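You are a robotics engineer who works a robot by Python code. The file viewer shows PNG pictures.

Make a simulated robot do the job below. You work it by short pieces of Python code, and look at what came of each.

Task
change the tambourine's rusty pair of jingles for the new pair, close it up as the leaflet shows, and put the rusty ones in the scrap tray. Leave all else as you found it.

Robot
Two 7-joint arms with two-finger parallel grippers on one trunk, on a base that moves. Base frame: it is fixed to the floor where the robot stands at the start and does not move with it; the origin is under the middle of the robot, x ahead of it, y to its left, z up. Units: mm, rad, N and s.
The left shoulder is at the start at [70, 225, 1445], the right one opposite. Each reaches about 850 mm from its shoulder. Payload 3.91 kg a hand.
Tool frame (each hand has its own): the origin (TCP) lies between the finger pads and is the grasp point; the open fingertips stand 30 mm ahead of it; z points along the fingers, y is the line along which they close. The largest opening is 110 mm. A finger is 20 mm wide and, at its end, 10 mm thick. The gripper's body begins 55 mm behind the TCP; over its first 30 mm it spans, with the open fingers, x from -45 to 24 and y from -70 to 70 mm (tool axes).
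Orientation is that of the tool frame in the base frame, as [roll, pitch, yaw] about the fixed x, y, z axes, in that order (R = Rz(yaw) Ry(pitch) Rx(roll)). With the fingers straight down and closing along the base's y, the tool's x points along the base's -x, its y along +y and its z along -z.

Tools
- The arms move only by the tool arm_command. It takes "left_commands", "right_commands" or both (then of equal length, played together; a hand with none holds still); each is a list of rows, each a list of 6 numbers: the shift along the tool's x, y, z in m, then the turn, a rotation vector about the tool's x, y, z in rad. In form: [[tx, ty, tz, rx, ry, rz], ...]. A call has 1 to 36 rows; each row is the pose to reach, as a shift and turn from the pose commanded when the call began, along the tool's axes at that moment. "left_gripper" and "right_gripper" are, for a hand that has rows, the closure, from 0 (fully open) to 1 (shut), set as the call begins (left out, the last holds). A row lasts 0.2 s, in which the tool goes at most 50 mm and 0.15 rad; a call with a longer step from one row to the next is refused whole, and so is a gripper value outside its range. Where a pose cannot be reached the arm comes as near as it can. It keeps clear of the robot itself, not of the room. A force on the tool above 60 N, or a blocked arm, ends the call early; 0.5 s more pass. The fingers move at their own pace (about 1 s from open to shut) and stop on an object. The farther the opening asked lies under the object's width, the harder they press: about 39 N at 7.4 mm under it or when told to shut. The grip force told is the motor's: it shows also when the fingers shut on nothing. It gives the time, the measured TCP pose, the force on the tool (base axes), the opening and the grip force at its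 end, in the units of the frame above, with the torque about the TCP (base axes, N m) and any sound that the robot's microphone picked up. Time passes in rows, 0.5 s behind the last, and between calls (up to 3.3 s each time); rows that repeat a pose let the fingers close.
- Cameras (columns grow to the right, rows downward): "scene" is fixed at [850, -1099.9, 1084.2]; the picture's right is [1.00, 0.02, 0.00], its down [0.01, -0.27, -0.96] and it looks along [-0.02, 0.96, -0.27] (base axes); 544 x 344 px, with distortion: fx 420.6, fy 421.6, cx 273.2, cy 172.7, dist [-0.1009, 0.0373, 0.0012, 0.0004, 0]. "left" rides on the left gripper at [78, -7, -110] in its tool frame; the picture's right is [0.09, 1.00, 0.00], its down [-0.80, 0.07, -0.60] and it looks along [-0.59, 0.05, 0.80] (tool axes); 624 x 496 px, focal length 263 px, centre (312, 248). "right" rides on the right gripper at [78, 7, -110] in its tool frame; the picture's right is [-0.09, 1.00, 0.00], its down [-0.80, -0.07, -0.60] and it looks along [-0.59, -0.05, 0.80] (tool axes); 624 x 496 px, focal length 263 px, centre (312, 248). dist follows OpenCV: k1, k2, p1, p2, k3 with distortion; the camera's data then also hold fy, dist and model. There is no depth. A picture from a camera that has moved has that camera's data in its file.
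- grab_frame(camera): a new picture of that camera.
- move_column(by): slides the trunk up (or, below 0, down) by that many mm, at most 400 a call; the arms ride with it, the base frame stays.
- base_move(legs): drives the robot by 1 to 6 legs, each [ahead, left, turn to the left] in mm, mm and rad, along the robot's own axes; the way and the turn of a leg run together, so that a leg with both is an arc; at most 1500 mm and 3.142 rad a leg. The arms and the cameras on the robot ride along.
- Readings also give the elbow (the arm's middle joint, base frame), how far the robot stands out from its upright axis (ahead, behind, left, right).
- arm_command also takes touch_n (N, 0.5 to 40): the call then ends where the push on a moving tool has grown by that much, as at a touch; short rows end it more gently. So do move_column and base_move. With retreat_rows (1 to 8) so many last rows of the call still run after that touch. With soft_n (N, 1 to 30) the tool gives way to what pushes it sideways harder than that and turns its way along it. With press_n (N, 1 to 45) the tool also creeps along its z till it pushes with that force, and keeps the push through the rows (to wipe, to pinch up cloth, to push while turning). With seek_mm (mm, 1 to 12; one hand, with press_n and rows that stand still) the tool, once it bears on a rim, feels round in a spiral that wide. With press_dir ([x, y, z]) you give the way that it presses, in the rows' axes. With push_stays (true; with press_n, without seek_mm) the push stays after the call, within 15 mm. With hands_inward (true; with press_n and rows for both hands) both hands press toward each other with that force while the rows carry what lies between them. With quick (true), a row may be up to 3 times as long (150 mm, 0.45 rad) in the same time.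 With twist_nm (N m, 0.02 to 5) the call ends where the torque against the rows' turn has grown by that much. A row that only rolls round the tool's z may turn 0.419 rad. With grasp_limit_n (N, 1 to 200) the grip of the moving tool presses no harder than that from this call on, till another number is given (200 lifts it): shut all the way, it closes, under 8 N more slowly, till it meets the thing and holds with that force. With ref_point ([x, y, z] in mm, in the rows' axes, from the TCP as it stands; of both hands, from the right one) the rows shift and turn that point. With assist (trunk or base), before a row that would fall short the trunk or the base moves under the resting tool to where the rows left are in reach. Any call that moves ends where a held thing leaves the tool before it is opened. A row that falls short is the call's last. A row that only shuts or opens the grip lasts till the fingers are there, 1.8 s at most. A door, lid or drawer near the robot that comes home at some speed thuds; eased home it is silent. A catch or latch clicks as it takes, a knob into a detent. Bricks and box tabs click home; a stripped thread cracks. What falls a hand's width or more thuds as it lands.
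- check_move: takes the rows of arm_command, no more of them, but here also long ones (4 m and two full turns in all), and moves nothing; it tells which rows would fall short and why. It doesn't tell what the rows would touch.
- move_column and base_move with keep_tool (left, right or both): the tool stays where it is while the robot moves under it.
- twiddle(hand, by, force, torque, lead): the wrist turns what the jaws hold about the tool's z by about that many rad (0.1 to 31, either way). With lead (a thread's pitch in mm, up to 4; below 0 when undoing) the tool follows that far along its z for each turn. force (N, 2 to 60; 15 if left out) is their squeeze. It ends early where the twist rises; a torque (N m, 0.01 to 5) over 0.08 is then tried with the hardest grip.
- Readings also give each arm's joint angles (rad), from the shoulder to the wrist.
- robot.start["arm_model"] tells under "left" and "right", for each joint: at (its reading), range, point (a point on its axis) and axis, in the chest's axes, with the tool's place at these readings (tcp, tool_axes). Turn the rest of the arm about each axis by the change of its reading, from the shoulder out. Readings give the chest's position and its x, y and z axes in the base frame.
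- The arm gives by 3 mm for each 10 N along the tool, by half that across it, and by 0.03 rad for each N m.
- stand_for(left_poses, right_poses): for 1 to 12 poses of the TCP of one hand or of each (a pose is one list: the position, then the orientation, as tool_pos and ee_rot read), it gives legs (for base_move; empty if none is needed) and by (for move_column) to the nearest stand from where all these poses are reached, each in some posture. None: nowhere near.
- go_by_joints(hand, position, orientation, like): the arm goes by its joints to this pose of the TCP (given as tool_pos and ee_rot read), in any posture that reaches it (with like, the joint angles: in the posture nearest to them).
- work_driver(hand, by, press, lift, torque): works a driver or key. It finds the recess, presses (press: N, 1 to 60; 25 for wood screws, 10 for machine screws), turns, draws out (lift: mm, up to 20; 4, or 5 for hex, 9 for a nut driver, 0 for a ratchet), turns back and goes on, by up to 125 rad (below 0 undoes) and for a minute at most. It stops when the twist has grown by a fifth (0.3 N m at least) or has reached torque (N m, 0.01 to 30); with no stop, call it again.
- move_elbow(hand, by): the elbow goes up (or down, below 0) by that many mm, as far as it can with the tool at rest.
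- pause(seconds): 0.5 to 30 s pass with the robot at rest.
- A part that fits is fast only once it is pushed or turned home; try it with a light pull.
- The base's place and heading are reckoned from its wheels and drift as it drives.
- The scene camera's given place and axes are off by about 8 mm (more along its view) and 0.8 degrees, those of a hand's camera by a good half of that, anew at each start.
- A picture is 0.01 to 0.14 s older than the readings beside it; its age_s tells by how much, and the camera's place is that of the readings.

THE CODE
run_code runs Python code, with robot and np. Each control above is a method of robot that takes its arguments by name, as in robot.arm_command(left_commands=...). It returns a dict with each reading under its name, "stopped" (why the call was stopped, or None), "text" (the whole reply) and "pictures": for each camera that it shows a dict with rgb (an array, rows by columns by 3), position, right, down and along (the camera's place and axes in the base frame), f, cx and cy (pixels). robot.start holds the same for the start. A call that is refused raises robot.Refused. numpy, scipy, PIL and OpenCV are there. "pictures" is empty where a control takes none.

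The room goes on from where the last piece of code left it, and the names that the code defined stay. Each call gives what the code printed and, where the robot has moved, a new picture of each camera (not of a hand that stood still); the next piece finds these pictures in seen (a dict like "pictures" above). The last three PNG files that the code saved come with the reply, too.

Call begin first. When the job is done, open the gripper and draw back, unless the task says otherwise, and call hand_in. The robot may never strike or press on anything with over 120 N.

Request:
begin()

```text
The code runs in /workdir/runs/start0.
time: 0.0
left_tool_pos: [338.1, 164.0, 999.3]
left_ee_rot: [3.141, -0.002, -3.141]
left_ft_force: [0.4, 1.0, 0.6]
left_moment: [0.02, -0.01, -0.04]
left_width: 110.0
left_gripper_force: 0.0
left_joint angles: [-0.358, 0.017, -0.138, 2.075, -0.22, -1.719, 0.354]
left_elbow: [-14.8, 227.9, 1158.4]
right_tool_pos: [420.0, -146.2, 987.2]
right_ee_rot: [-3.141, -0.002, 3.141]
right_ft_force: [-0.1, 0.1, 0.5]
right_moment: [0.04, 0.01, 0.01]
right_width: 109.9
right_gripper_force: 0.0
right_joint angles: [-0.08, -0.014, -0.164, 1.798, -0.187, -1.723, 0.347]
right_elbow: [65.0, -216.9, 1145.7]
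trunk travel left (down, up): [-940.0, 0.0]
robot x, y, heading: [5.0, -2.4, -0.001]
stands out: [466.0, 265.0, 282.0, 281.0]
chest position: [2.7, 0.8, 1444.2]
chest axes: [[1.0, 0.0, -0.0022], [0.0, 1.0, -0.0001], [0.0022, 0.0001, 1.0]]
at 0 s; pictures: scene, right, left
```

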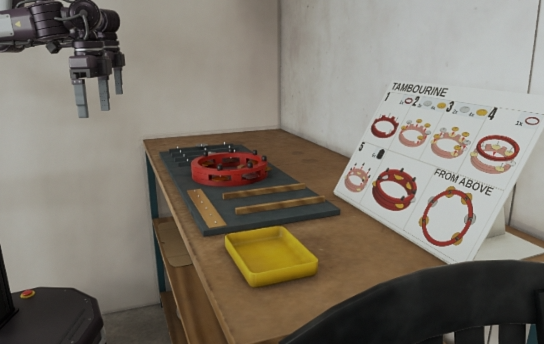

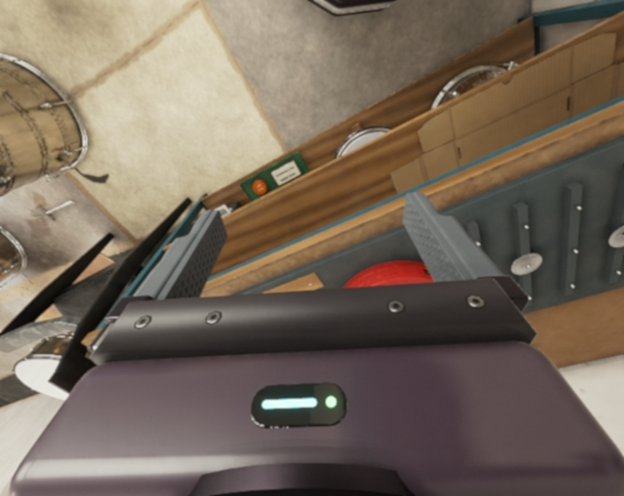

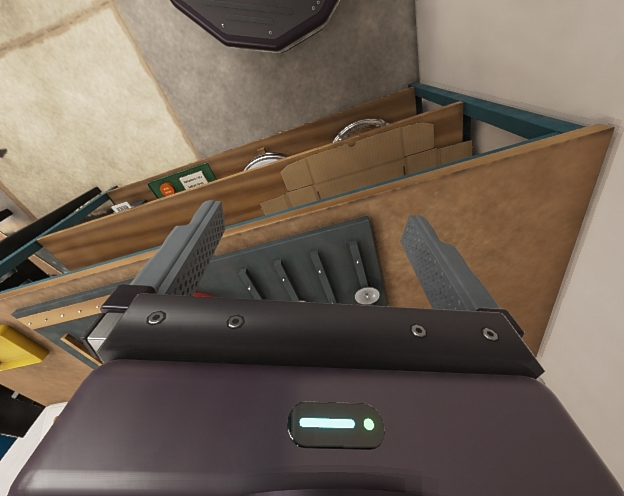

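```python
from PIL import Image
import numpy as np, json
print(robot.start.keys())
for k,v in robot.start['pictures'].items():
    print(k,{a:(b if a!='rgb' else b.shape) for a,b in v.items()})
print(robot.start['arm_model'])
im=Image.fromarray(robot.start['pictures']['scene']['rgb'])
im.crop((330,70,544,270)).resize((1070,1000),Image.LANCZOS).save('a.png')
im.crop((140,120,350,300)).resize((1260,1080),Image.LANCZOS).save('b.png')
```

```text
dict_keys(['stopped', 'text', 'time', 'left_tool_pos', 'left_ee_rot', 'left_ft_force', 'left_moment', 'left_width', 'left_gripper_force', 'left_joint angles', 'left_elbow', 'right_tool_pos', 'right_ee_rot', 'right_ft_force', 'right_moment', 'right_width', 'right_gripper_force', 'right_joint angles', 'right_elbow', 'trunk travel left (down, up)', 'robot x, y, heading', 'stands out', 'chest position', 'chest axes', 'pictures', 'arm_model'])
scene {'position': array([  850. , -1099.9,  1084.2]), 'right': array([0.9998, 0.0202, 0.    ]), 'down': array([ 0.0055, -0.2722, -0.9622]), 'along': array([-0.0194,  0.962 , -0.2722]), 'f': 420.6, 'cx': 273.2, 'cy': 172.7, 'fy': 421.6, 'dist': array([-0.1009,  0.0373,  0.0012,  0.0004,  0.    ]), 'model': 'radial', 'age_s': 0.045, 'rgb': (344, 544, 3)}
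right {'position': array([ 339.6, -138.5, 1097.4]), 'right': array([8.740e-02, 9.962e-01, 3.000e-04]), 'down': array([ 0.8022, -0.0706,  0.5929]), 'along': array([ 0.5907, -0.0515, -0.8053]), 'f': 263.1, 'cx': 312.0, 'cy': 248.0, 'age_s': 0.03, 'rgb': (496, 624, 3)}
left {'position': array([ 258.9,  157.2, 1109.5]), 'right': array([-8.810e-02,  9.961e-01,  9.000e-04]), 'down': array([0.8015, 0.0704, 0.5939]), 'along': array([ 0.5915,  0.053 , -0.8046]), 'f': 263.1, 'cx': 312.0, 'cy': 248.0, 'age_s': 0.039, 'rgb': (496, 624, 3)}
{'left': {'at': [-0.35832, 0.01728, -0.13806, 2.0745, -0.22061, -1.7195, 0.3536], 'range': [[-1.15192, 2.96706], [-0.40143, 2.56563], [-2.56563, 2.56563], [0.03491, 2.51327], [-1.46608, 1.46608], [-2.00713, 2.00713], [-3.00197, 3.00197]], 'point': [[66.9, 154.9, 0.3], [66.9, 224.9, 0.4], [35.5, 226.4, -84.0], [-19.2, 227.3, -287.7], [263.1, 189.6, -265.4], [332.7, 163.9, -254.0], [332.9, 163.9, -309.0]], 'axis': [[0.0, -1.0, -0.0001], [0.9372, 0.0, -0.3487], [0.3486, -0.0173, 0.9371], [-0.135, -0.9903, 0.0319], [-0.1423, 0.0512, 0.9885], [-0.3462, -0.9382, -0.0012], [-0.0034, -0.0001, 1.0]], 'slides': [False, False, False, False, False, False, False], 'tcp': [333.3, 163.9, -444.0], 'tool_axes': [[-1.0, 0.0, -0.0034], [0.0, 1.0, 0.0001], [0.0034, 0.0001, -1.0]]}, 'right': {'at': [-0.08098, -0.01484, -0.16441, 1.79804, -0.18675, -1.72194, 0.34732], 'range': [[-1.15192, 2.96706], [-0.40143, 2.56563], [-2.56563, 2.56563], [0.03491, 2.51327], [-1.46608, 1.46608], [-2.00713, 2.00713], [-3.00197, 3.00197]], 'point': [[66.9, -155.1, 0.3], [66.9, -225.1, 0.3], [59.8, -223.8, -89.4], [62.9, -217.4, -300.2], [344.0, -171.9, -276.9], [413.7, -146.6, -265.3], [413.9, -146.6, -320.3]], 'axis': [[0.0, -1.0, -0.0001], [-0.9969, 0.0, 0.0787], [-0.0787, 0.0149, -0.9968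], [0.162, -0.9864, -0.0275], [0.1449, 0.0514, -0.9881], [0.3404, -0.9403, 0.001], [0.0033, 0.0001, -1.0]], 'slides': [False, False, False, False, False, False, False], 'tcp': [414.3, -146.6, -455.3], 'tool_axes': [[-1.0, 0.0, -0.0033], [0.0, 1.0, 0.0001], [0.0033, 0.0001, -1.0]]}}
at 0 s; pictures: a.png, b.png
```

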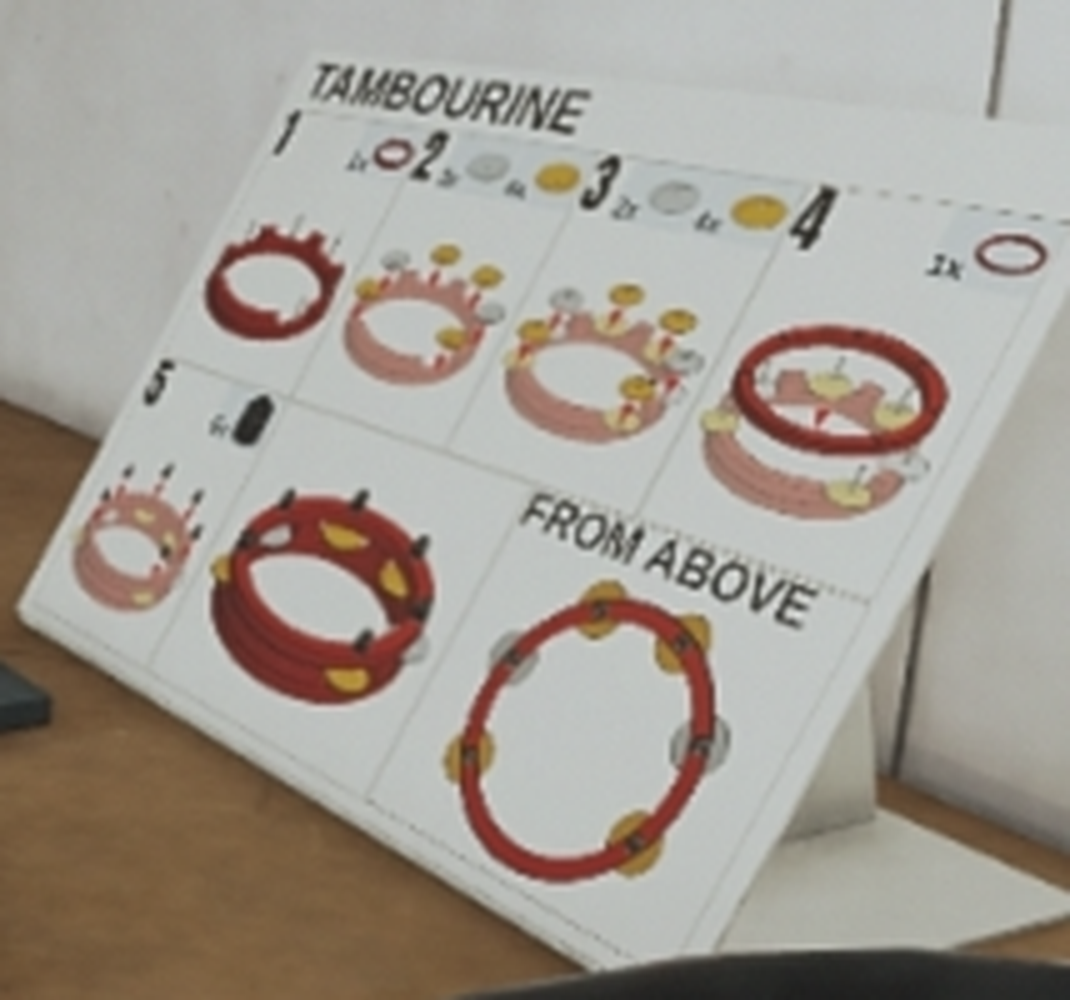

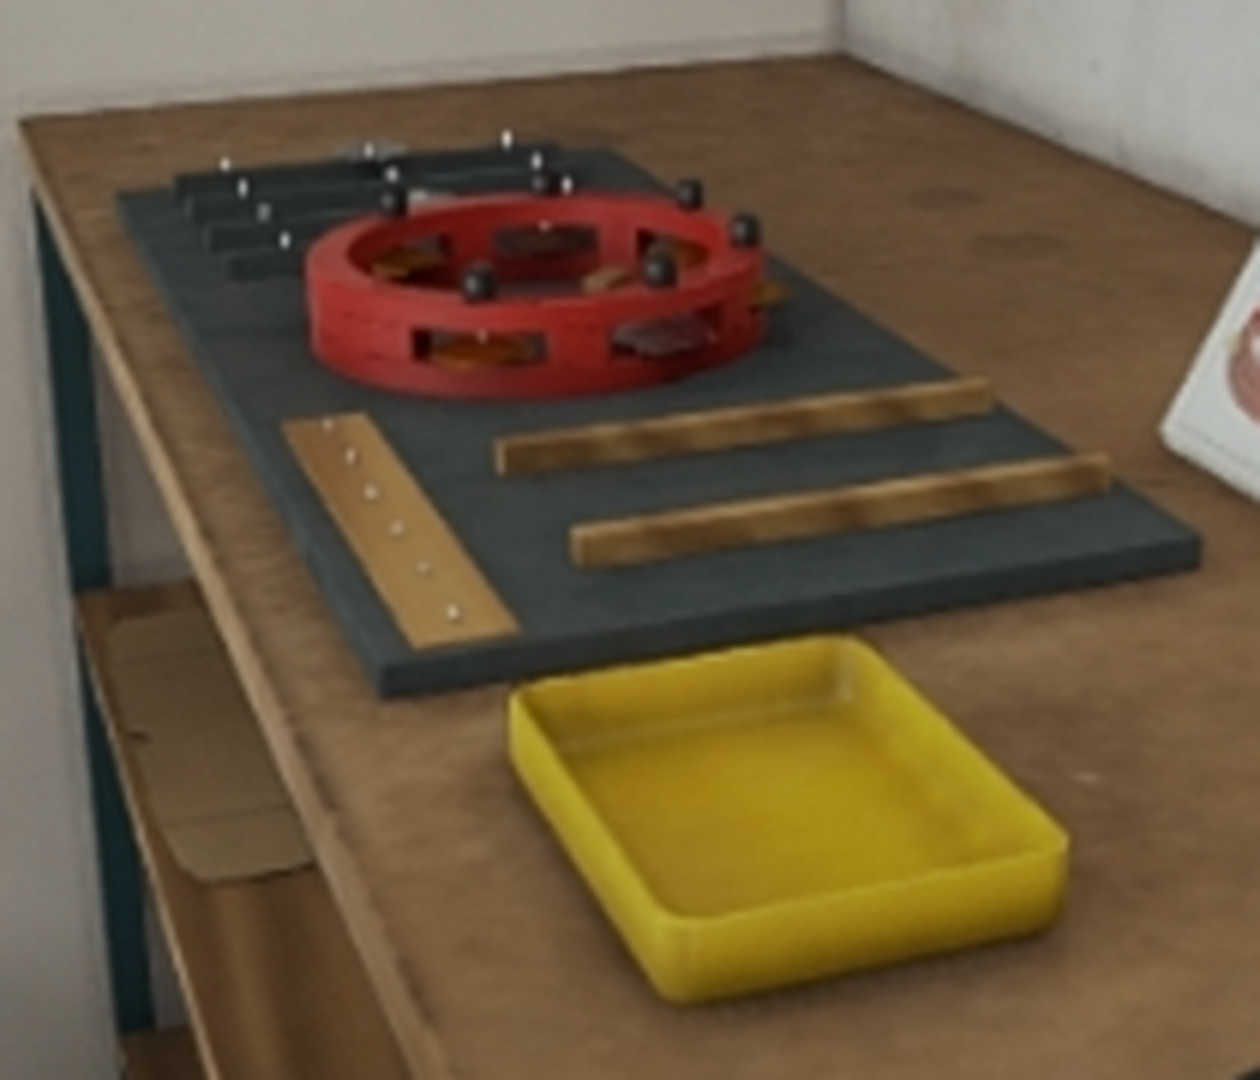

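```python
import cv2
from scipy.spatial.transform import Rotation as Rot
def ray(p,u,v):
    if 'dist' in p:
        K=np.array([[p['f'],0,p['cx']],[0,p['fy'],p['cy']],[0,0,1]])
        x,y=cv2.undistortPoints(np.array([[[u,v]]],float),K,np.array(p['dist']))[0,0]
    else:
        x=(u-p['cx'])/p['f']; y=(v-p['cy'])/p['f']
    d=np.array(p['along'])+x*np.array(p['right'])+y*np.array(p['down'])
    return np.array(p['position'],float),d/np.linalg.norm(d)
def onz(p,u,v,z):
    o,d=ray(p,u,v); return o+d*(z-o[2])/d[2]
def tri(obs):
    A=np.zeros((3,3));b=np.zeros(3);rs=[]
    for p,u,v in obs:
        o,d=ray(p,u,v);M=np.eye(3)-np.outer(d,d);A+=M;b+=M@o;rs.append((o,M))
    X=np.linalg.solve(A,b)
    return X,[round(float(np.linalg.norm(M@(X-o))),1) for o,M in rs]
def proj(p,X):
    d=np.array(X,float)-p['position']
    x=d@p['right']/(d@p['along']);y=d@p['down']/(d@p['along'])
    if 'dist' in p:
        k1,k2,p1,p2,k3=p['dist'];r2=x*x+y*y;s=1+k1*r2+k2*r2*r2
        x,y=x*s+2*p1*x*y+p2*(r2+2*x*x),y*s+p1*(r2+2*y*y)+2*p2*x*y
        return np.array([p['cx']+p['f']*x,p['cy']+p['fy']*y])
    return np.array([p['cx']+p['f']*x,p['cy']+p['f']*y])
np.set_printoptions(precision=2,suppress=True)
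P=robot.start['pictures']
print(tri([(P['left'],612,127),(P['scene'],143,139)]))
print(tri([(P['left'],367,296),(P['scene'],202,145),(P['right'],619,236)]))
print(tri([(P['left'],369,217),(P['scene'],159.5,152)]))
```

```text
(array([297.05, 529.74, 761.22]), [1.7, 1.7])
(array([584.29, 279.33, 789.75]), [4.4, 2.1, 3.5])
(array([442.49, 257.35, 770.93]), [1.4, 1.4])
at 0 s; pictures: none, as the robot has not moved
```

```python
S=P['scene']
def sb(u,v): return (140+u/6,120+v/6)
for n,(u,v),z in [('matFL',(120,195),772),('matNL',(382,668),772),('matNR',(1198,535),772),('matFR',(605,148),772),
 ('cap1',(478,283),820),('cap2',(658,268),820),('cap3',(745,230),820),('cap4',(690,193),820),('cap5',(545,180),820),('cap6',(393,200),820),
 ('tray1',(512,690),790),('tray2',(850,635),790),('tray3',(1068,845),790),('tray4',(672,920),790),
 ('rail1a',(500,442),787),('rail1b',(990,380),787),('rail2a',(575,530),787),('rail2b',(1108,457),787),('strip',(328,425),780),('strip2',(453,612),780),
 ('tedge',(440,1075),760),('tcornerL',(20,120),760),('tcornerR',(840,55),760),('leafL',(1163,440),760)]:
    print(n,onz(S,*sb(u,v),z))
print('leafR',onz(S,330+600/5,70+970/5,760))
```

```text
matFL [447.53 241.73 772.  ]
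matNL [ 708.18 -392.94  772.  ]
matNR [ 972.48 -273.3   772.  ]
matFR [704.79 367.99 772.  ]
cap1 [ 700.4  -119.56  820.  ]
cap2 [771.45 -94.47 820.  ]
cap3 [804.68 -28.49 820.  ]
cap4 [776.17  42.7  820.  ]
cap5 [705.41  68.97 820.  ]
cap6 [640.01  26.43 820.  ]
tray1 [ 755.85 -447.85  790.  ]
tray2 [ 851.08 -406.22  790.  ]
tray3 [ 905.05 -537.27  790.  ]
tray4 [ 809.78 -576.08  790.  ]
rail1a [ 722.   -221.56  787.  ]
rail1b [ 906.5  -140.89  787.  ]
rail2a [ 759.33 -312.25  787.  ]
rail2b [ 944.35 -233.98  787.  ]
strip [ 649.7  -182.08  780.  ]
strip2 [ 726.47 -367.26  780.  ]
tedge [ 757.08 -595.72  760.  ]
tcornerL [302.93 510.84 760.  ]
tcornerR [842.89 759.46 760.  ]
leafL [ 977.19 -133.91  760.  ]
leafR [1124.8  -490.83  760.  ]
at 0 s; pictures: none, as the robot has not moved
```

```python
th=0.389
ah=np.array([np.cos(th),np.sin(th),0]);lf=np.array([-np.sin(th),np.cos(th),0])
def al(X): return np.round([X@ah,X@lf,X[2]])
R_=P['right'];L_=P['left']
for n,p,u,v,z in [('drum',R_,88,140,0),('drum',R_,88,140,300),('chairleg',R_,111,235,0),('chairleg2',R_,190,199,0),('tableleg',R_,203,195,0),('black',R_,105,178,0),('base',L_,270,50,250),('base',L_,270,50,100),('base',L_,337,5,250),('legL',L_,415,85,0),('edge',L_,0,290,760),('edge',L_,612,127,760),('edge',R_,624,100,760),('edge',R_,215,280,760)]:
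    X=onz(p,u,v,z);print(n,X,al(X))
Image.fromarray(R_['rgb']).crop((0,100,312,420)).resize((936,960),Image.LANCZOS).save('a.png')
```

```text
drum [  535.23 -1049.4      0.  ] [   97. -1174.     0.]
drum [ 481.75 -800.38  300.  ] [ 142. -923.  300.]
chairleg [  976.21 -1202.05     0.  ] [  447. -1482.     0.]
chairleg2 [ 819.81 -737.96    0.  ] [ 479. -994.    0.]
tableleg [ 805.79 -672.44    0.  ] [ 491. -928.    0.]
black [  691.06 -1068.68     0.  ] [  234. -1251.     0.]
base [260.54  48.02 250.  ] [259. -54. 250.]
base [260.82  28.97 100.  ] [252. -72. 100.]
base [159.08 209.69 250.  ] [227. 134. 250.]
legL [316.12 535.19   0.  ] [495. 375.   0.]
edge [ 663.99 -391.98  760.  ] [ 466. -615.  760.]
edge [298.64 532.58 760.  ] [478. 380. 760.]
edge [411.64 208.12 760.  ] [460.  36. 760.]
edge [ 641.46 -335.14  760.  ] [ 466. -553.  760.]
at 0 s; pictures: a.png
```

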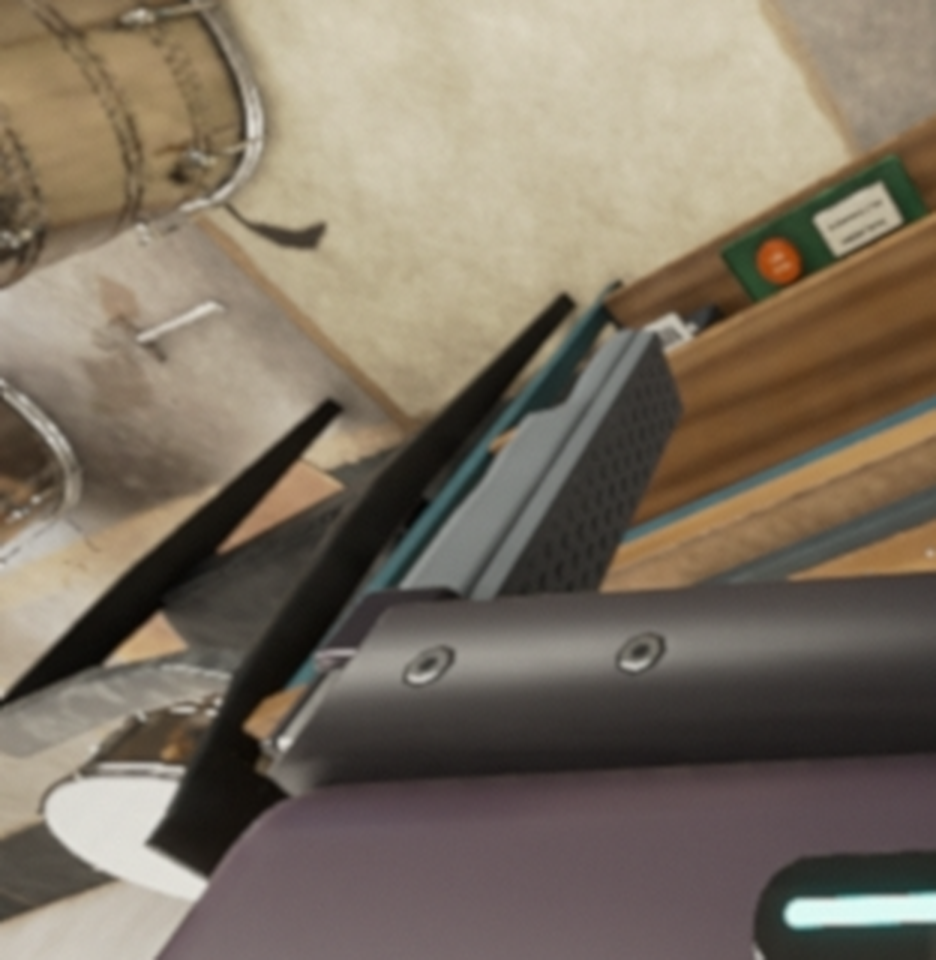

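```python
r=robot.base_move(legs=[[0,-150,0],[0,0,0.39],[180,-190,0]])
print(r['text'])
```

```text
time: 4.7
left_tool_pos: [490.9, 15.4, 999.3]
left_ee_rot: [-3.14, -0.001, -2.765]
left_ft_force: [0.2, 0.1, -0.4]
left_moment: [0.0, 0.04, 0.0]
left_width: 110.0
left_gripper_force: 0.0
left_joint angles: [-0.358, 0.016, -0.138, 2.075, -0.22, -1.721, 0.353]
left_elbow: [139.3, -59.2, 1155.3]
right_tool_pos: [681.3, -244.1, 986.8]
right_ee_rot: [3.142, -0.002, -2.766]
right_ft_force: [0.5, -1.3, 0.7]
right_moment: [0.02, -0.02, 0.02]
right_width: 109.9
right_gripper_force: 0.0
right_joint angles: [-0.082, -0.016, -0.164, 1.799, -0.187, -1.723, 0.347]
right_elbow: [377.6, -439.3, 1145.9]
trunk travel left (down, up): [-940.0, 0.0]
robot x, y, heading: [238.9, -262.4, 0.375]
stands out: [467.0, 265.0, 281.0, 281.0]
chest position: [242.0, -260.8, 1444.8]
chest axes: [[0.9304, 0.3666, -0.0028], [-0.3666, 0.9304, 0.0004], [0.0027, 0.0006, 1.0]]
at 5 s; pictures: scene, right, left
```

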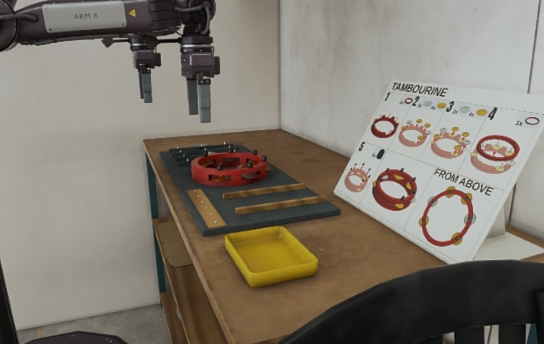

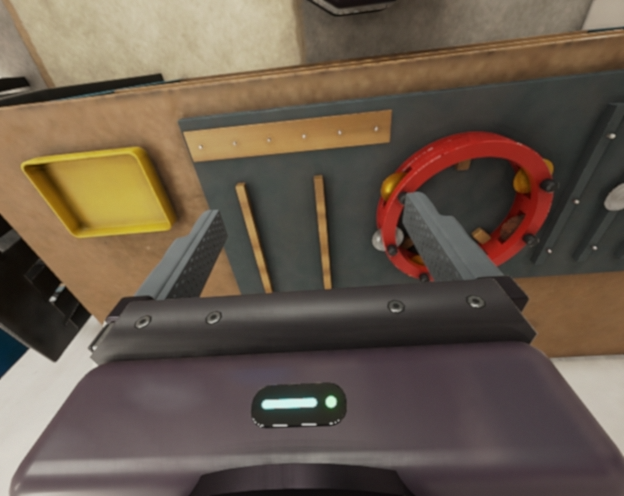

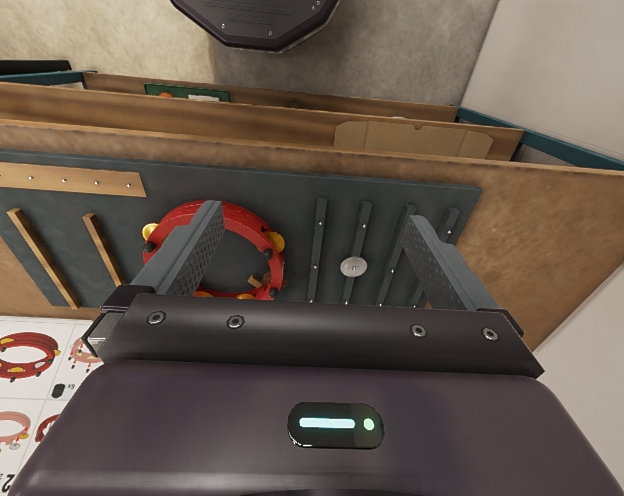

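```python
st=r
def upd(r):
    global st
    st=r; return r
def pose(h):
    return np.array(st[h+'_tool_pos'],float),Rot.from_euler('xyz',st[h+'_ee_rot']).as_matrix()
def T(a,l,z): return a*ah+l*lf+np.array([0,0,z])
def AL(X): X=np.array(X,float); return np.array([X@ah,X@lf,X[2]])
R0=np.array([[-1,0,0],[0,1,0],[0,0,-1.]])
def Rz(a): return Rot.from_rotvec([0,0,a]).as_matrix()
def Rd(yaw=0,tilt=0,roll=0):
    # yaw rel. table; tilt>0: fingers point ahead (away from camera side); roll about tool x
    return Rz(th+yaw)@R0@Rot.from_rotvec([0,-tilt,0]).as_matrix()@Rot.from_rotvec([roll,0,0]).as_matrix()
def mkrows(p0,Ra,wps,step=35,astep=0.12):
    rows=[];p,Rc=p0,Ra
    for p1,R1 in wps:
        p1=np.array(p1,float)
        rv=Rot.from_matrix(Rc.T@R1).as_rotvec()
        n=max(1,int(np.ceil(max(np.linalg.norm(p1-p)/step,np.linalg.norm(rv)/astep))))
        for i in range(1,n+1):
            pi=p+(p1-p)*i/n;Ri=Rc@Rot.from_rotvec(rv*i/n).as_matrix()
            rows.append(list(Ra.T@(pi-p0)/1000)+list(Rot.from_matrix(Ra.T@Ri).as_rotvec()))
        p,Rc=p1,R1
    return [[float(x) for x in r_] for r_ in rows]
def rep(h):
    p,R=pose(h)
    print(h,'t',st['time'],'AL',AL(p),'zaxis',np.round(AL(R[:,2]),3).tolist(),'F',st[h+'_ft_force'],'M',st[h+'_moment'],'w',st[h+'_width'],'gf',st[h+'_gripper_force'],'stop',st['stopped'])
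def extra(r):
    known=('time','left_','right_','trunk','robot x','stands','chest')
    for l in r['text'].split('\n'):
        if not l.startswith(known): print('  >',l)
def move(h,p=None,R=None,grip=None,step=35,astep=0.12,hold=0,via=(),quiet=False,**kw):
    p0,Ra=pose(h)
    p=p0 if p is None else p; R=Ra if R is None else R
    rows=mkrows(p0,Ra,list(via)+[(p,R)],step,astep)
    rows+= [rows[-1]]*hold
    assert len(rows)<=36,len(rows)
    a={h+'_commands':rows}
    if grip is not None: a[h+'_gripper']=float(grip)
    r=upd(robot.arm_command(**a,**kw))
    if not quiet: rep(h);extra(r)
    return r
def chk(h,p,R,via=()):
    p0,Ra=pose(h)
    rows=mkrows(p0,Ra,list(via)+[(p,R)],50,0.15)
    print(robot.check_move(**{h+'_commands':rows})['text'])
def snap(c):
    return robot.grab_frame(camera=c)['pictures'][c]
def crop(p,box,s,name):
    im=Image.fromarray(p['rgb']).crop(box);im.resize((int(im.width*s),int(im.height*s)),Image.LANCZOS).save(name)
r=upd(robot.move_column(by=-170,keep_tool='both'));print(r['text'])
chk('left',T(680,-290,940),Rd(0,-0.3))
```

```text
time: 5.4
left_tool_pos: [491.3, 15.4, 999.6]
left_ee_rot: [-3.14, -0.001, -2.765]
left_ft_force: [-0.6, -0.3, 0.0]
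left_moment: [0.02, -0.01, 0.01]
left_width: 110.0
left_gripper_force: 0.0
left_joint angles: [-0.358, 0.012, -0.134, 2.084, -0.225, -1.733, 0.353]
left_elbow: [141.4, -56.5, 1155.1]
left hand out of reach, approached as far as the arm can: row 1
right_tool_pos: [681.4, -244.0, 988.3]
right_ee_rot: [3.142, -0.002, -2.766]
right_ft_force: [-0.8, 0.0, -0.1]
right_moment: [-0.01, 0.0, -0.01]
right_width: 109.9
right_gripper_force: 0.0
right_joint angles: [-0.08, -0.016, -0.166, 1.81, -0.182, -1.735, 0.342]
right_elbow: [378.4, -439.0, 1140.8]
trunk travel left (down, up): [-936.0, 4.0]
robot x, y, heading: [238.9, -262.3, 0.375]
stands out: [466.0, 265.0, 282.0, 281.0]
chest position: [242.3, -260.2, 1441.1]
chest axes: [[0.9303, 0.3667, -0.0022], [-0.3667, 0.9303, -0.0001], [0.002, 0.0009, 1.0]]
left hand would fall short: row 5, 6 (row 5: the arm would meet the robot's body; short by 42.0 mm and 0.052 rad; another posture of the arm reaches the last pose; with assist the robot looks for a place from which the rows are in reach)
at 5 s; pictures: scene
```

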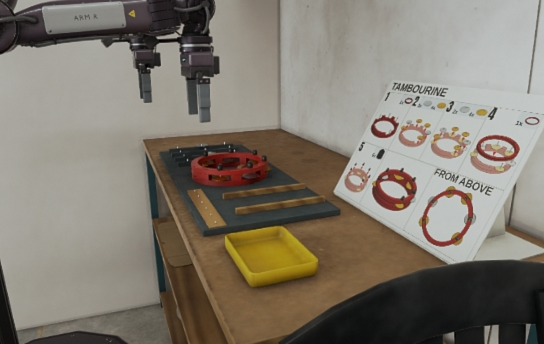

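```python
rep('left');rep('right')
move('right',T(570,-600,990),Rd())
move('left',T(620,-200,980),Rd())
r=upd(robot.move_column(by=-100,keep_tool='both'));print(r['text'])
chk('left',T(680,-290,940),Rd(0,-0.3))
```

```text
left t 5.4 AL [ 460.44 -172.08  999.6 ] zaxis [-0.001, -0.002, -1.0] F [-0.6, -0.3, 0.0] M [0.02, -0.01, 0.01] w 110.0 gf 0.0 stop None
right t 5.4 AL [ 537.95 -484.2   988.3 ] zaxis [-0.002, -0.0, -1.0] F [-0.8, 0.0, -0.1] M [-0.01, 0.0, -0.01] w 109.9 gf 0.0 stop None
right t 8.1 AL [ 558.4  -560.88  989.6 ] zaxis [-0.001, -0.001, -1.0] F [-0.5, 0.2, -0.6] M [-0.03, 0.01, -0.02] w 109.9 gf 0.1 stop None
  > right hand out of reach, approached as far as the arm can: row 3 (row 3: the arm would meet the robot's body; short by 10.0 mm and 0.0 rad)
  > right joints allow a turn about the tool's z of: [3.84, 0.0]
left t 9.7 AL [ 619.77 -200.21  981.2 ] zaxis [-0.007, 0.001, -1.0] F [-0.5, 0.1, -0.2] M [-0.03, -0.03, 0.01] w 110.0 gf 0.0 stop None
  > left joints allow a turn about the tool's z of: [0.175, -3.84]
time: 10.4
left_tool_pos: [649.6, 50.6, 980.7]
left_ee_rot: [3.141, -0.007, -2.759]
left_ft_force: [0.1, 0.1, 1.1]
left_moment: [0.01, 0.01, -0.01]
left_width: 110.0
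left_gripper_force: 0.1
left_joint angles: [0.176, -0.049, -0.15, 1.504, -0.18, -1.689, 0.342]
left_elbow: [297.6, -17.1, 1149.6]
right_tool_pos: [729.0, -307.9, 990.3]
right_ee_rot: [-3.141, -0.001, -2.758]
right_ft_force: [-0.5, -0.7, -0.2]
right_moment: [-0.02, 0.01, -0.01]
right_width: 109.9
right_gripper_force: 0.1
right_joint angles: [0.047, -0.159, 0.284, 1.707, -0.888, -1.785, 0.588]
right_elbow: [403.0, -391.0, 1145.8]
right hand out of reach, approached as far as the arm can: row 1
trunk travel left (down, up): [-935.0, 5.0]
robot x, y, heading: [238.9, -262.3, 0.375]
stands out: [545.0, 265.0, 282.0, 320.0]
chest position: [241.7, -260.6, 1441.1]
chest axes: [[0.9303, 0.3667, -0.0031], [-0.3667, 0.9304, 0.0001], [0.0029, 0.001, 1.0]]
every row is in reach
at 10 s; pictures: scene, right, left
```

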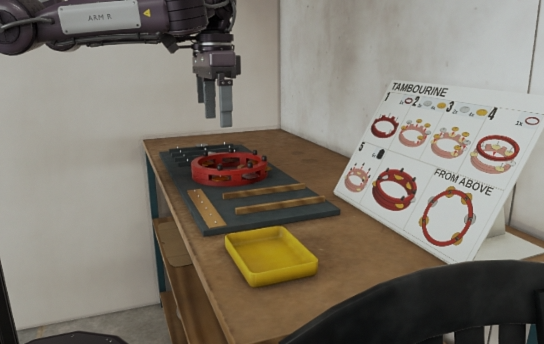

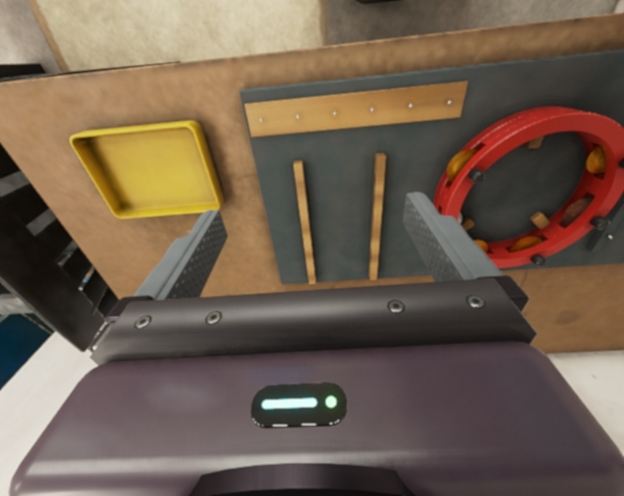

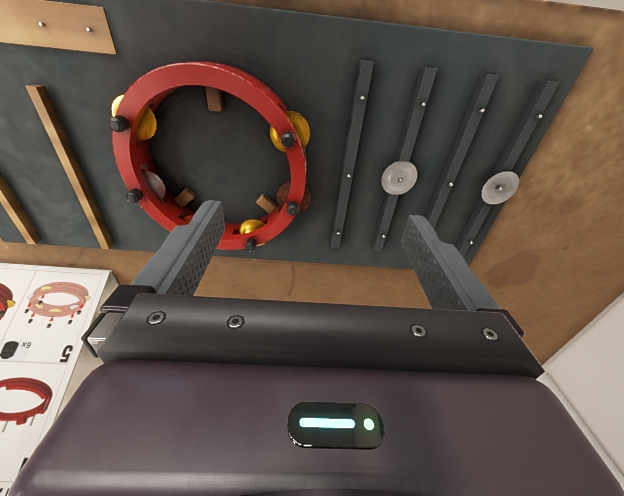

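```python
V={}
V['L0']=seen['left'];V['R0']=seen['right']
move('left',T(690,-290,900),Rd(0,-0.25))
V['L1']=snap('left')
print(st['left_joint angles'])
crop(V['L1'],(110,0,520,300),3,'a.png')
```

```text
left t 12.0 AL [ 688.45 -286.29  904.7 ] zaxis [-0.226, -0.001, -0.974] F [0.0, 0.9, 0.0] M [0.0, 0.05, 0.0] w 110.0 gf 0.1 stop None
  > left hand out of reach, approached as far as the arm can: row 4 (row 4: the arm is stretched; short by 9.0 mm and 0.017 rad)
  > left joints allow a turn about the tool's z of: [3.491, -2.793]
[0.932, -0.257, -0.101, 0.112, 0.01, -1.279, 0.281]
at 12 s; pictures: scene, left, a.png
```

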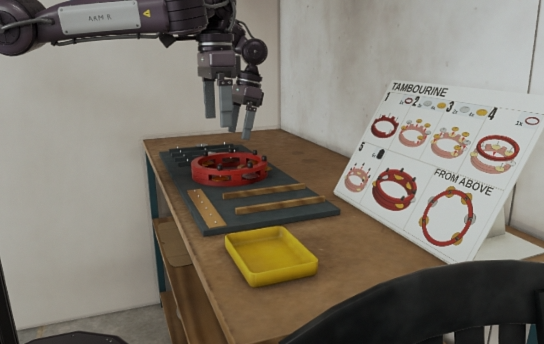

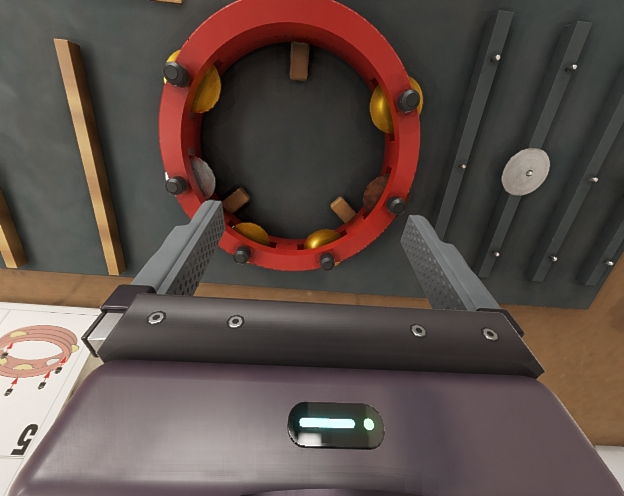

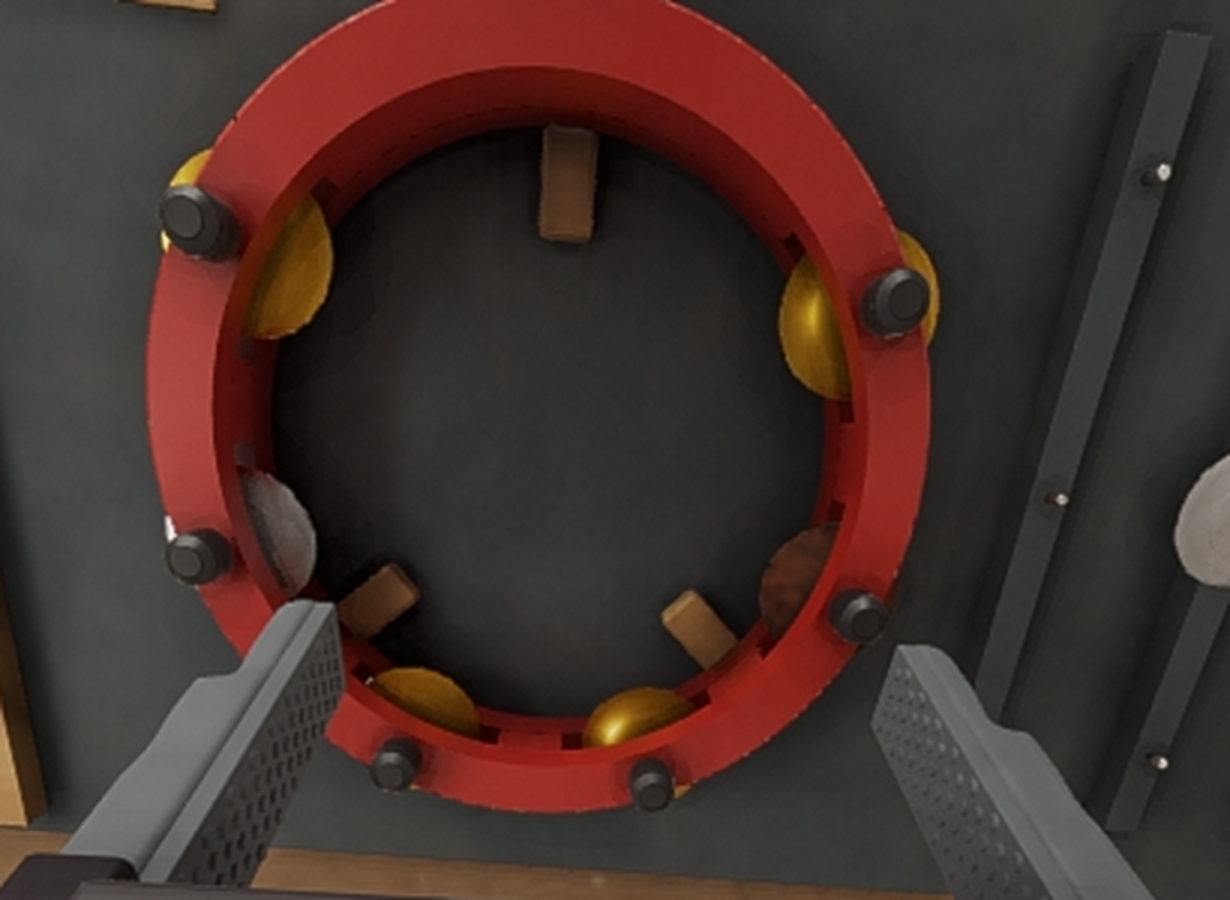

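```python
move('left',T(640,-200,1000),Rd(0,0.1))
chk('right',T(700,-690,1040),Rd(0,0.6),via=[(T(620,-580,1020),Rd(0,0.5))])
move('right',T(700,-690,1040),Rd(0,0.6),via=[(T(620,-580,1020),Rd(0,0.5))])
print(st['right_joint angles'])
```

```text
left t 14.6 AL [ 636.28 -197.36 1001.8 ] zaxis [0.097, -0.001, -0.995] F [0.3, 0.2, -0.6] M [0.01, -0.01, 0.03] w 110.0 gf 0.0 stop None
  > left joints allow a turn about the tool's z of: [4.363, -3.84]
every row is in reach
right t 17.5 AL [ 699.8 -690.5 1038.6] zaxis [0.565, 0.005, -0.825] F [0.2, 0.1, -0.3] M [0.01, 0.0, -0.01] w 109.9 gf 0.1 stop None
  > right joints allow a turn about the tool's z of: [1.92, -4.712]
[0.155, 0.332, 0.211, 1.553, -0.805, -0.998, 0.654]
at 18 s; pictures: scene, right, left
```

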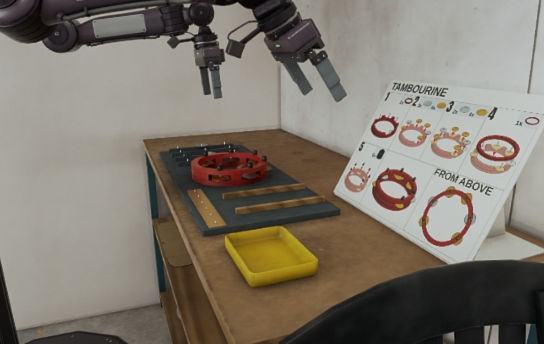

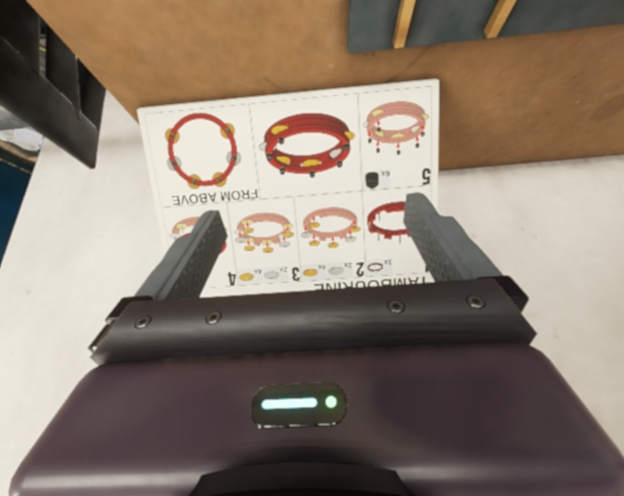

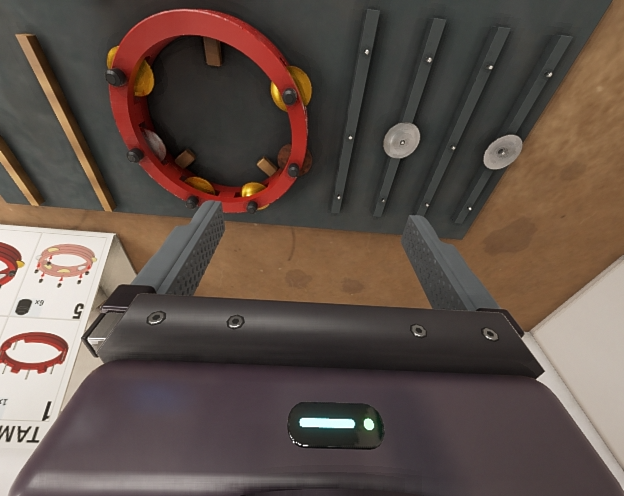

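```python
V['L2']=seen['left'];V['R1']=seen['right']
print(AL(tri([(V['R1'],439,79),(S,334,193.5)])[0]), AL(tri([(V['R1'],138,108),(S,450,264)])[0]))
# leaflet upper-left corner
print(AL(tri([(V['R1'],425,283),(S,393,86)])[0]))
move('left',T(620,-170,1020),Rd(0,0.35))
r=upd(robot.move_column(by=-130,keep_tool='both'));print(r['text'])
```

```text
[ 843.01 -514.86  767.7 ] [ 822.81 -912.95  784.14]
[ 970.96 -539.71 1016.06]
left t 18.7 AL [ 620.84 -170.18 1019.8 ] zaxis [0.341, -0.002, -0.94] F [0.1, 0.0, -0.1] M [-0.02, -0.02, -0.03] w 110.0 gf 0.1 stop None
  > left joints allow a turn about the tool's z of: [5.236, -2.443]
time: 20.5
left_tool_pos: [638.7, 78.4, 1020.2]
left_ee_rot: [-3.139, 0.348, -2.751]
left_ft_force: [0.0, 0.4, 0.3]
left_moment: [-0.04, 0.0, 0.03]
left_width: 110.0
left_gripper_force: 0.0
left_joint angles: [0.042, 0.068, -0.194, 1.979, 0.014, -1.663, 0.206]
left_elbow: [244.7, 1.6, 1067.1]
left hand out of reach, approached as far as the arm can: row 1
right_tool_pos: [908.2, -373.0, 1039.1]
right_ee_rot: [3.134, 0.601, -2.755]
right_ft_force: [-0.4, 1.4, 0.0]
right_moment: [0.01, 0.0, -0.01]
right_width: 109.9
right_gripper_force: 0.0
right_joint angles: [0.297, 0.222, 0.389, 1.641, -1.182, -1.216, 0.826]
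right_elbow: [507.6, -472.4, 1091.3]
trunk travel left (down, up): [-859.0, 81.0]
robot x, y, heading: [238.9, -262.3, 0.375]
stands out: [610.0, 265.0, 296.0, 464.0]
chest position: [242.5, -260.9, 1365.1]
chest axes: [[0.9303, 0.3667, -0.0033], [-0.3667, 0.9304, 0.0008], [0.0033, 0.0005, 1.0]]
at 20 s; pictures: scene, left
```

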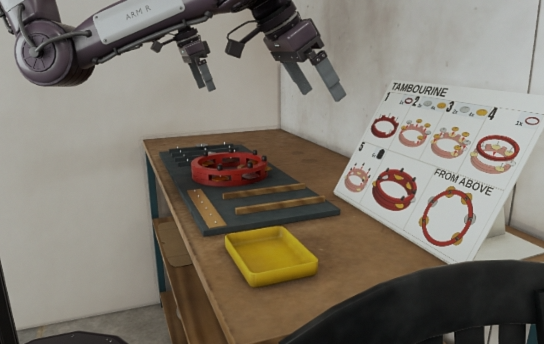

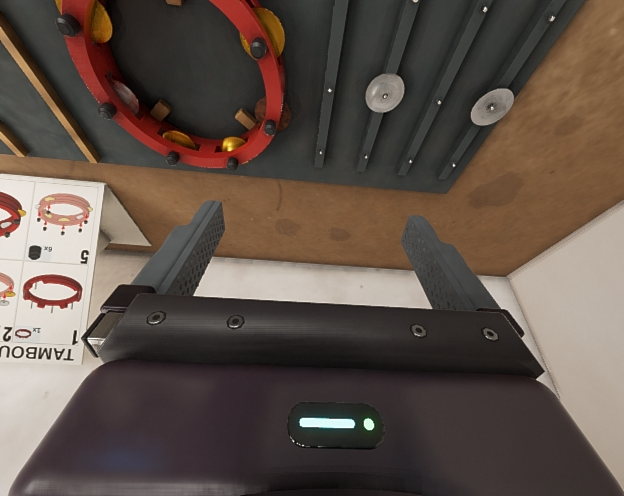

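```python
V['L3']=seen['left']
chk('right',T(850,-670,1000),Rd(0,0.95))
move('right',T(850,-670,1000),Rd(0,0.95))
p=snap('right');V['R2']=p
Image.fromarray(p['rgb']).crop((60,0,560,300)).rotate(180).resize((1500,900),Image.LANCZOS).save('a.png')
```

```text
every row is in reach
right t 22.0 AL [ 851.92 -670.06  999.8 ] zaxis [0.813, -0.006, -0.582] F [0.3, 0.0, 0.9] M [0.02, -0.03, -0.01] w 109.9 gf 0.0 stop None
  > right joints allow a turn about the tool's z of: [2.094, -5.236]
at 22 s; pictures: scene, right, a.png
```

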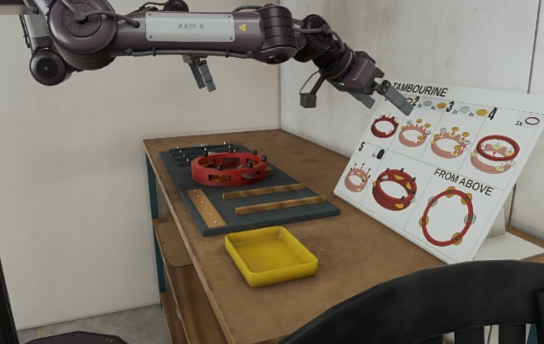

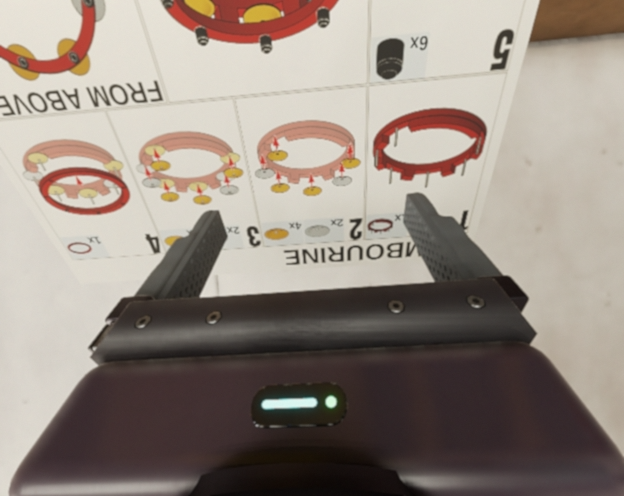

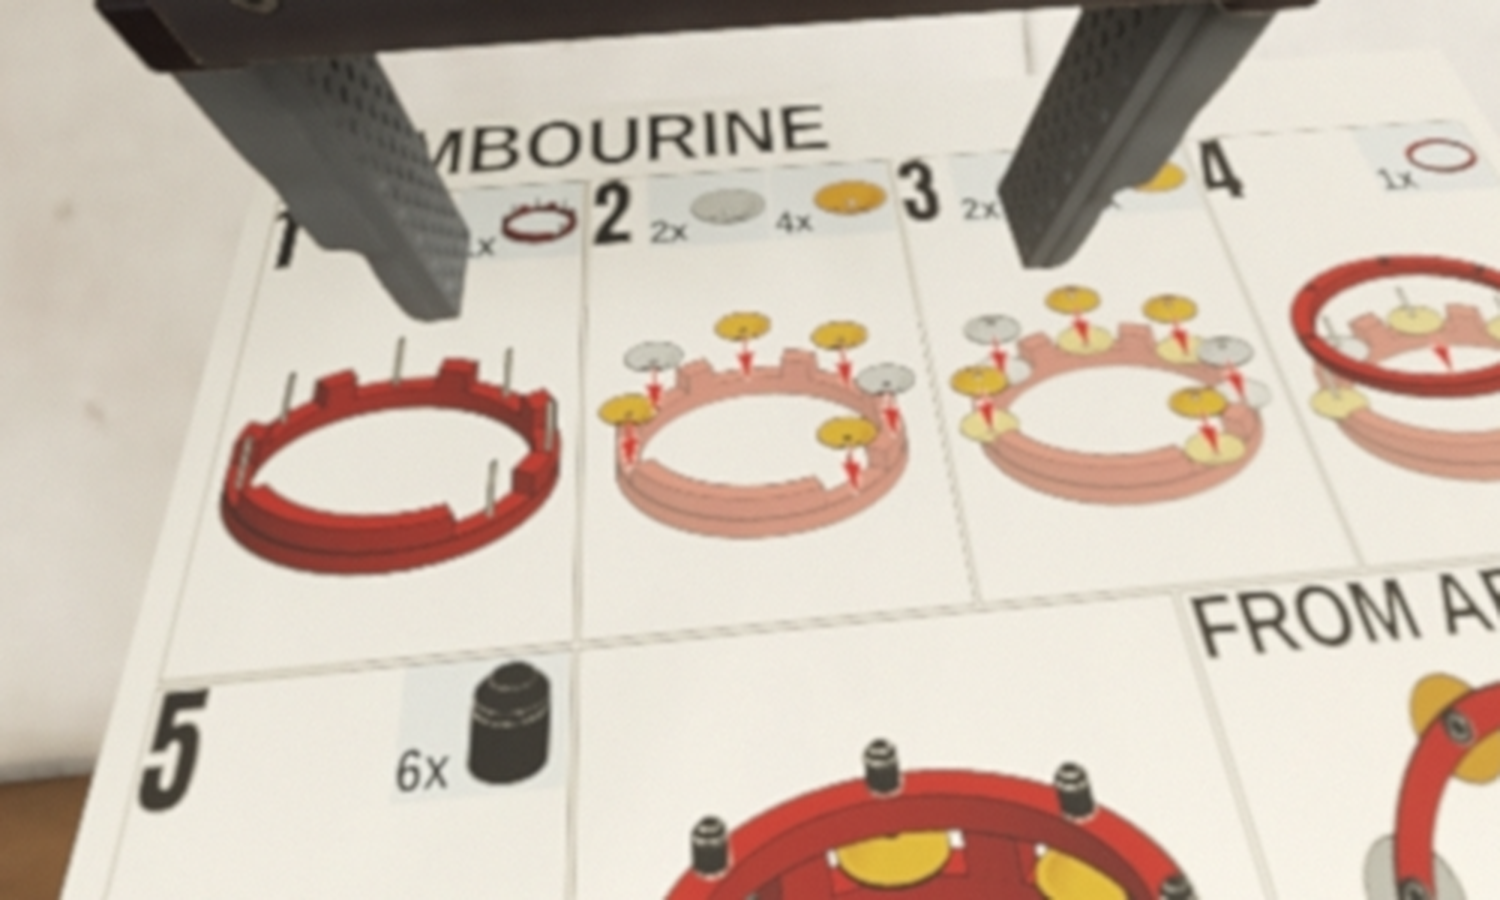

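```python
move('right',T(850,-720,1000),Rd(0,0.95))
p=snap('right');V['R3']=p
Image.fromarray(p['rgb']).crop((190,110,430,260)).rotate(180).resize((1440,900),Image.LANCZOS).save('a.png')
move('right',T(800,-600,920),Rd(0,0.8))
p=snap('right');V['R4']=p
Image.fromarray(p['rgb']).crop((100,20,460,240)).rotate(180).resize((1440,880),Image.LANCZOS).save('b.png')
```

```text
right t 22.9 AL [ 849.48 -718.99 1000.1 ] zaxis [0.817, 0.001, -0.577] F [1.0, 0.4, -0.1] M [0.02, -0.01, -0.02] w 109.9 gf 0.1 stop None
  > right joints allow a turn about the tool's z of: [5.76, -5.236]
right t 24.8 AL [ 799.04 -601.05  921.6 ] zaxis [0.718, -0.003, -0.696] F [0.0, 0.6, -0.5] M [-0.01, 0.0, 0.01] w 109.9 gf 0.0 stop None
  > right joints allow a turn about the tool's z of: [1.396, -5.411]
at 25 s; pictures: scene, right, a.png, b.png
```

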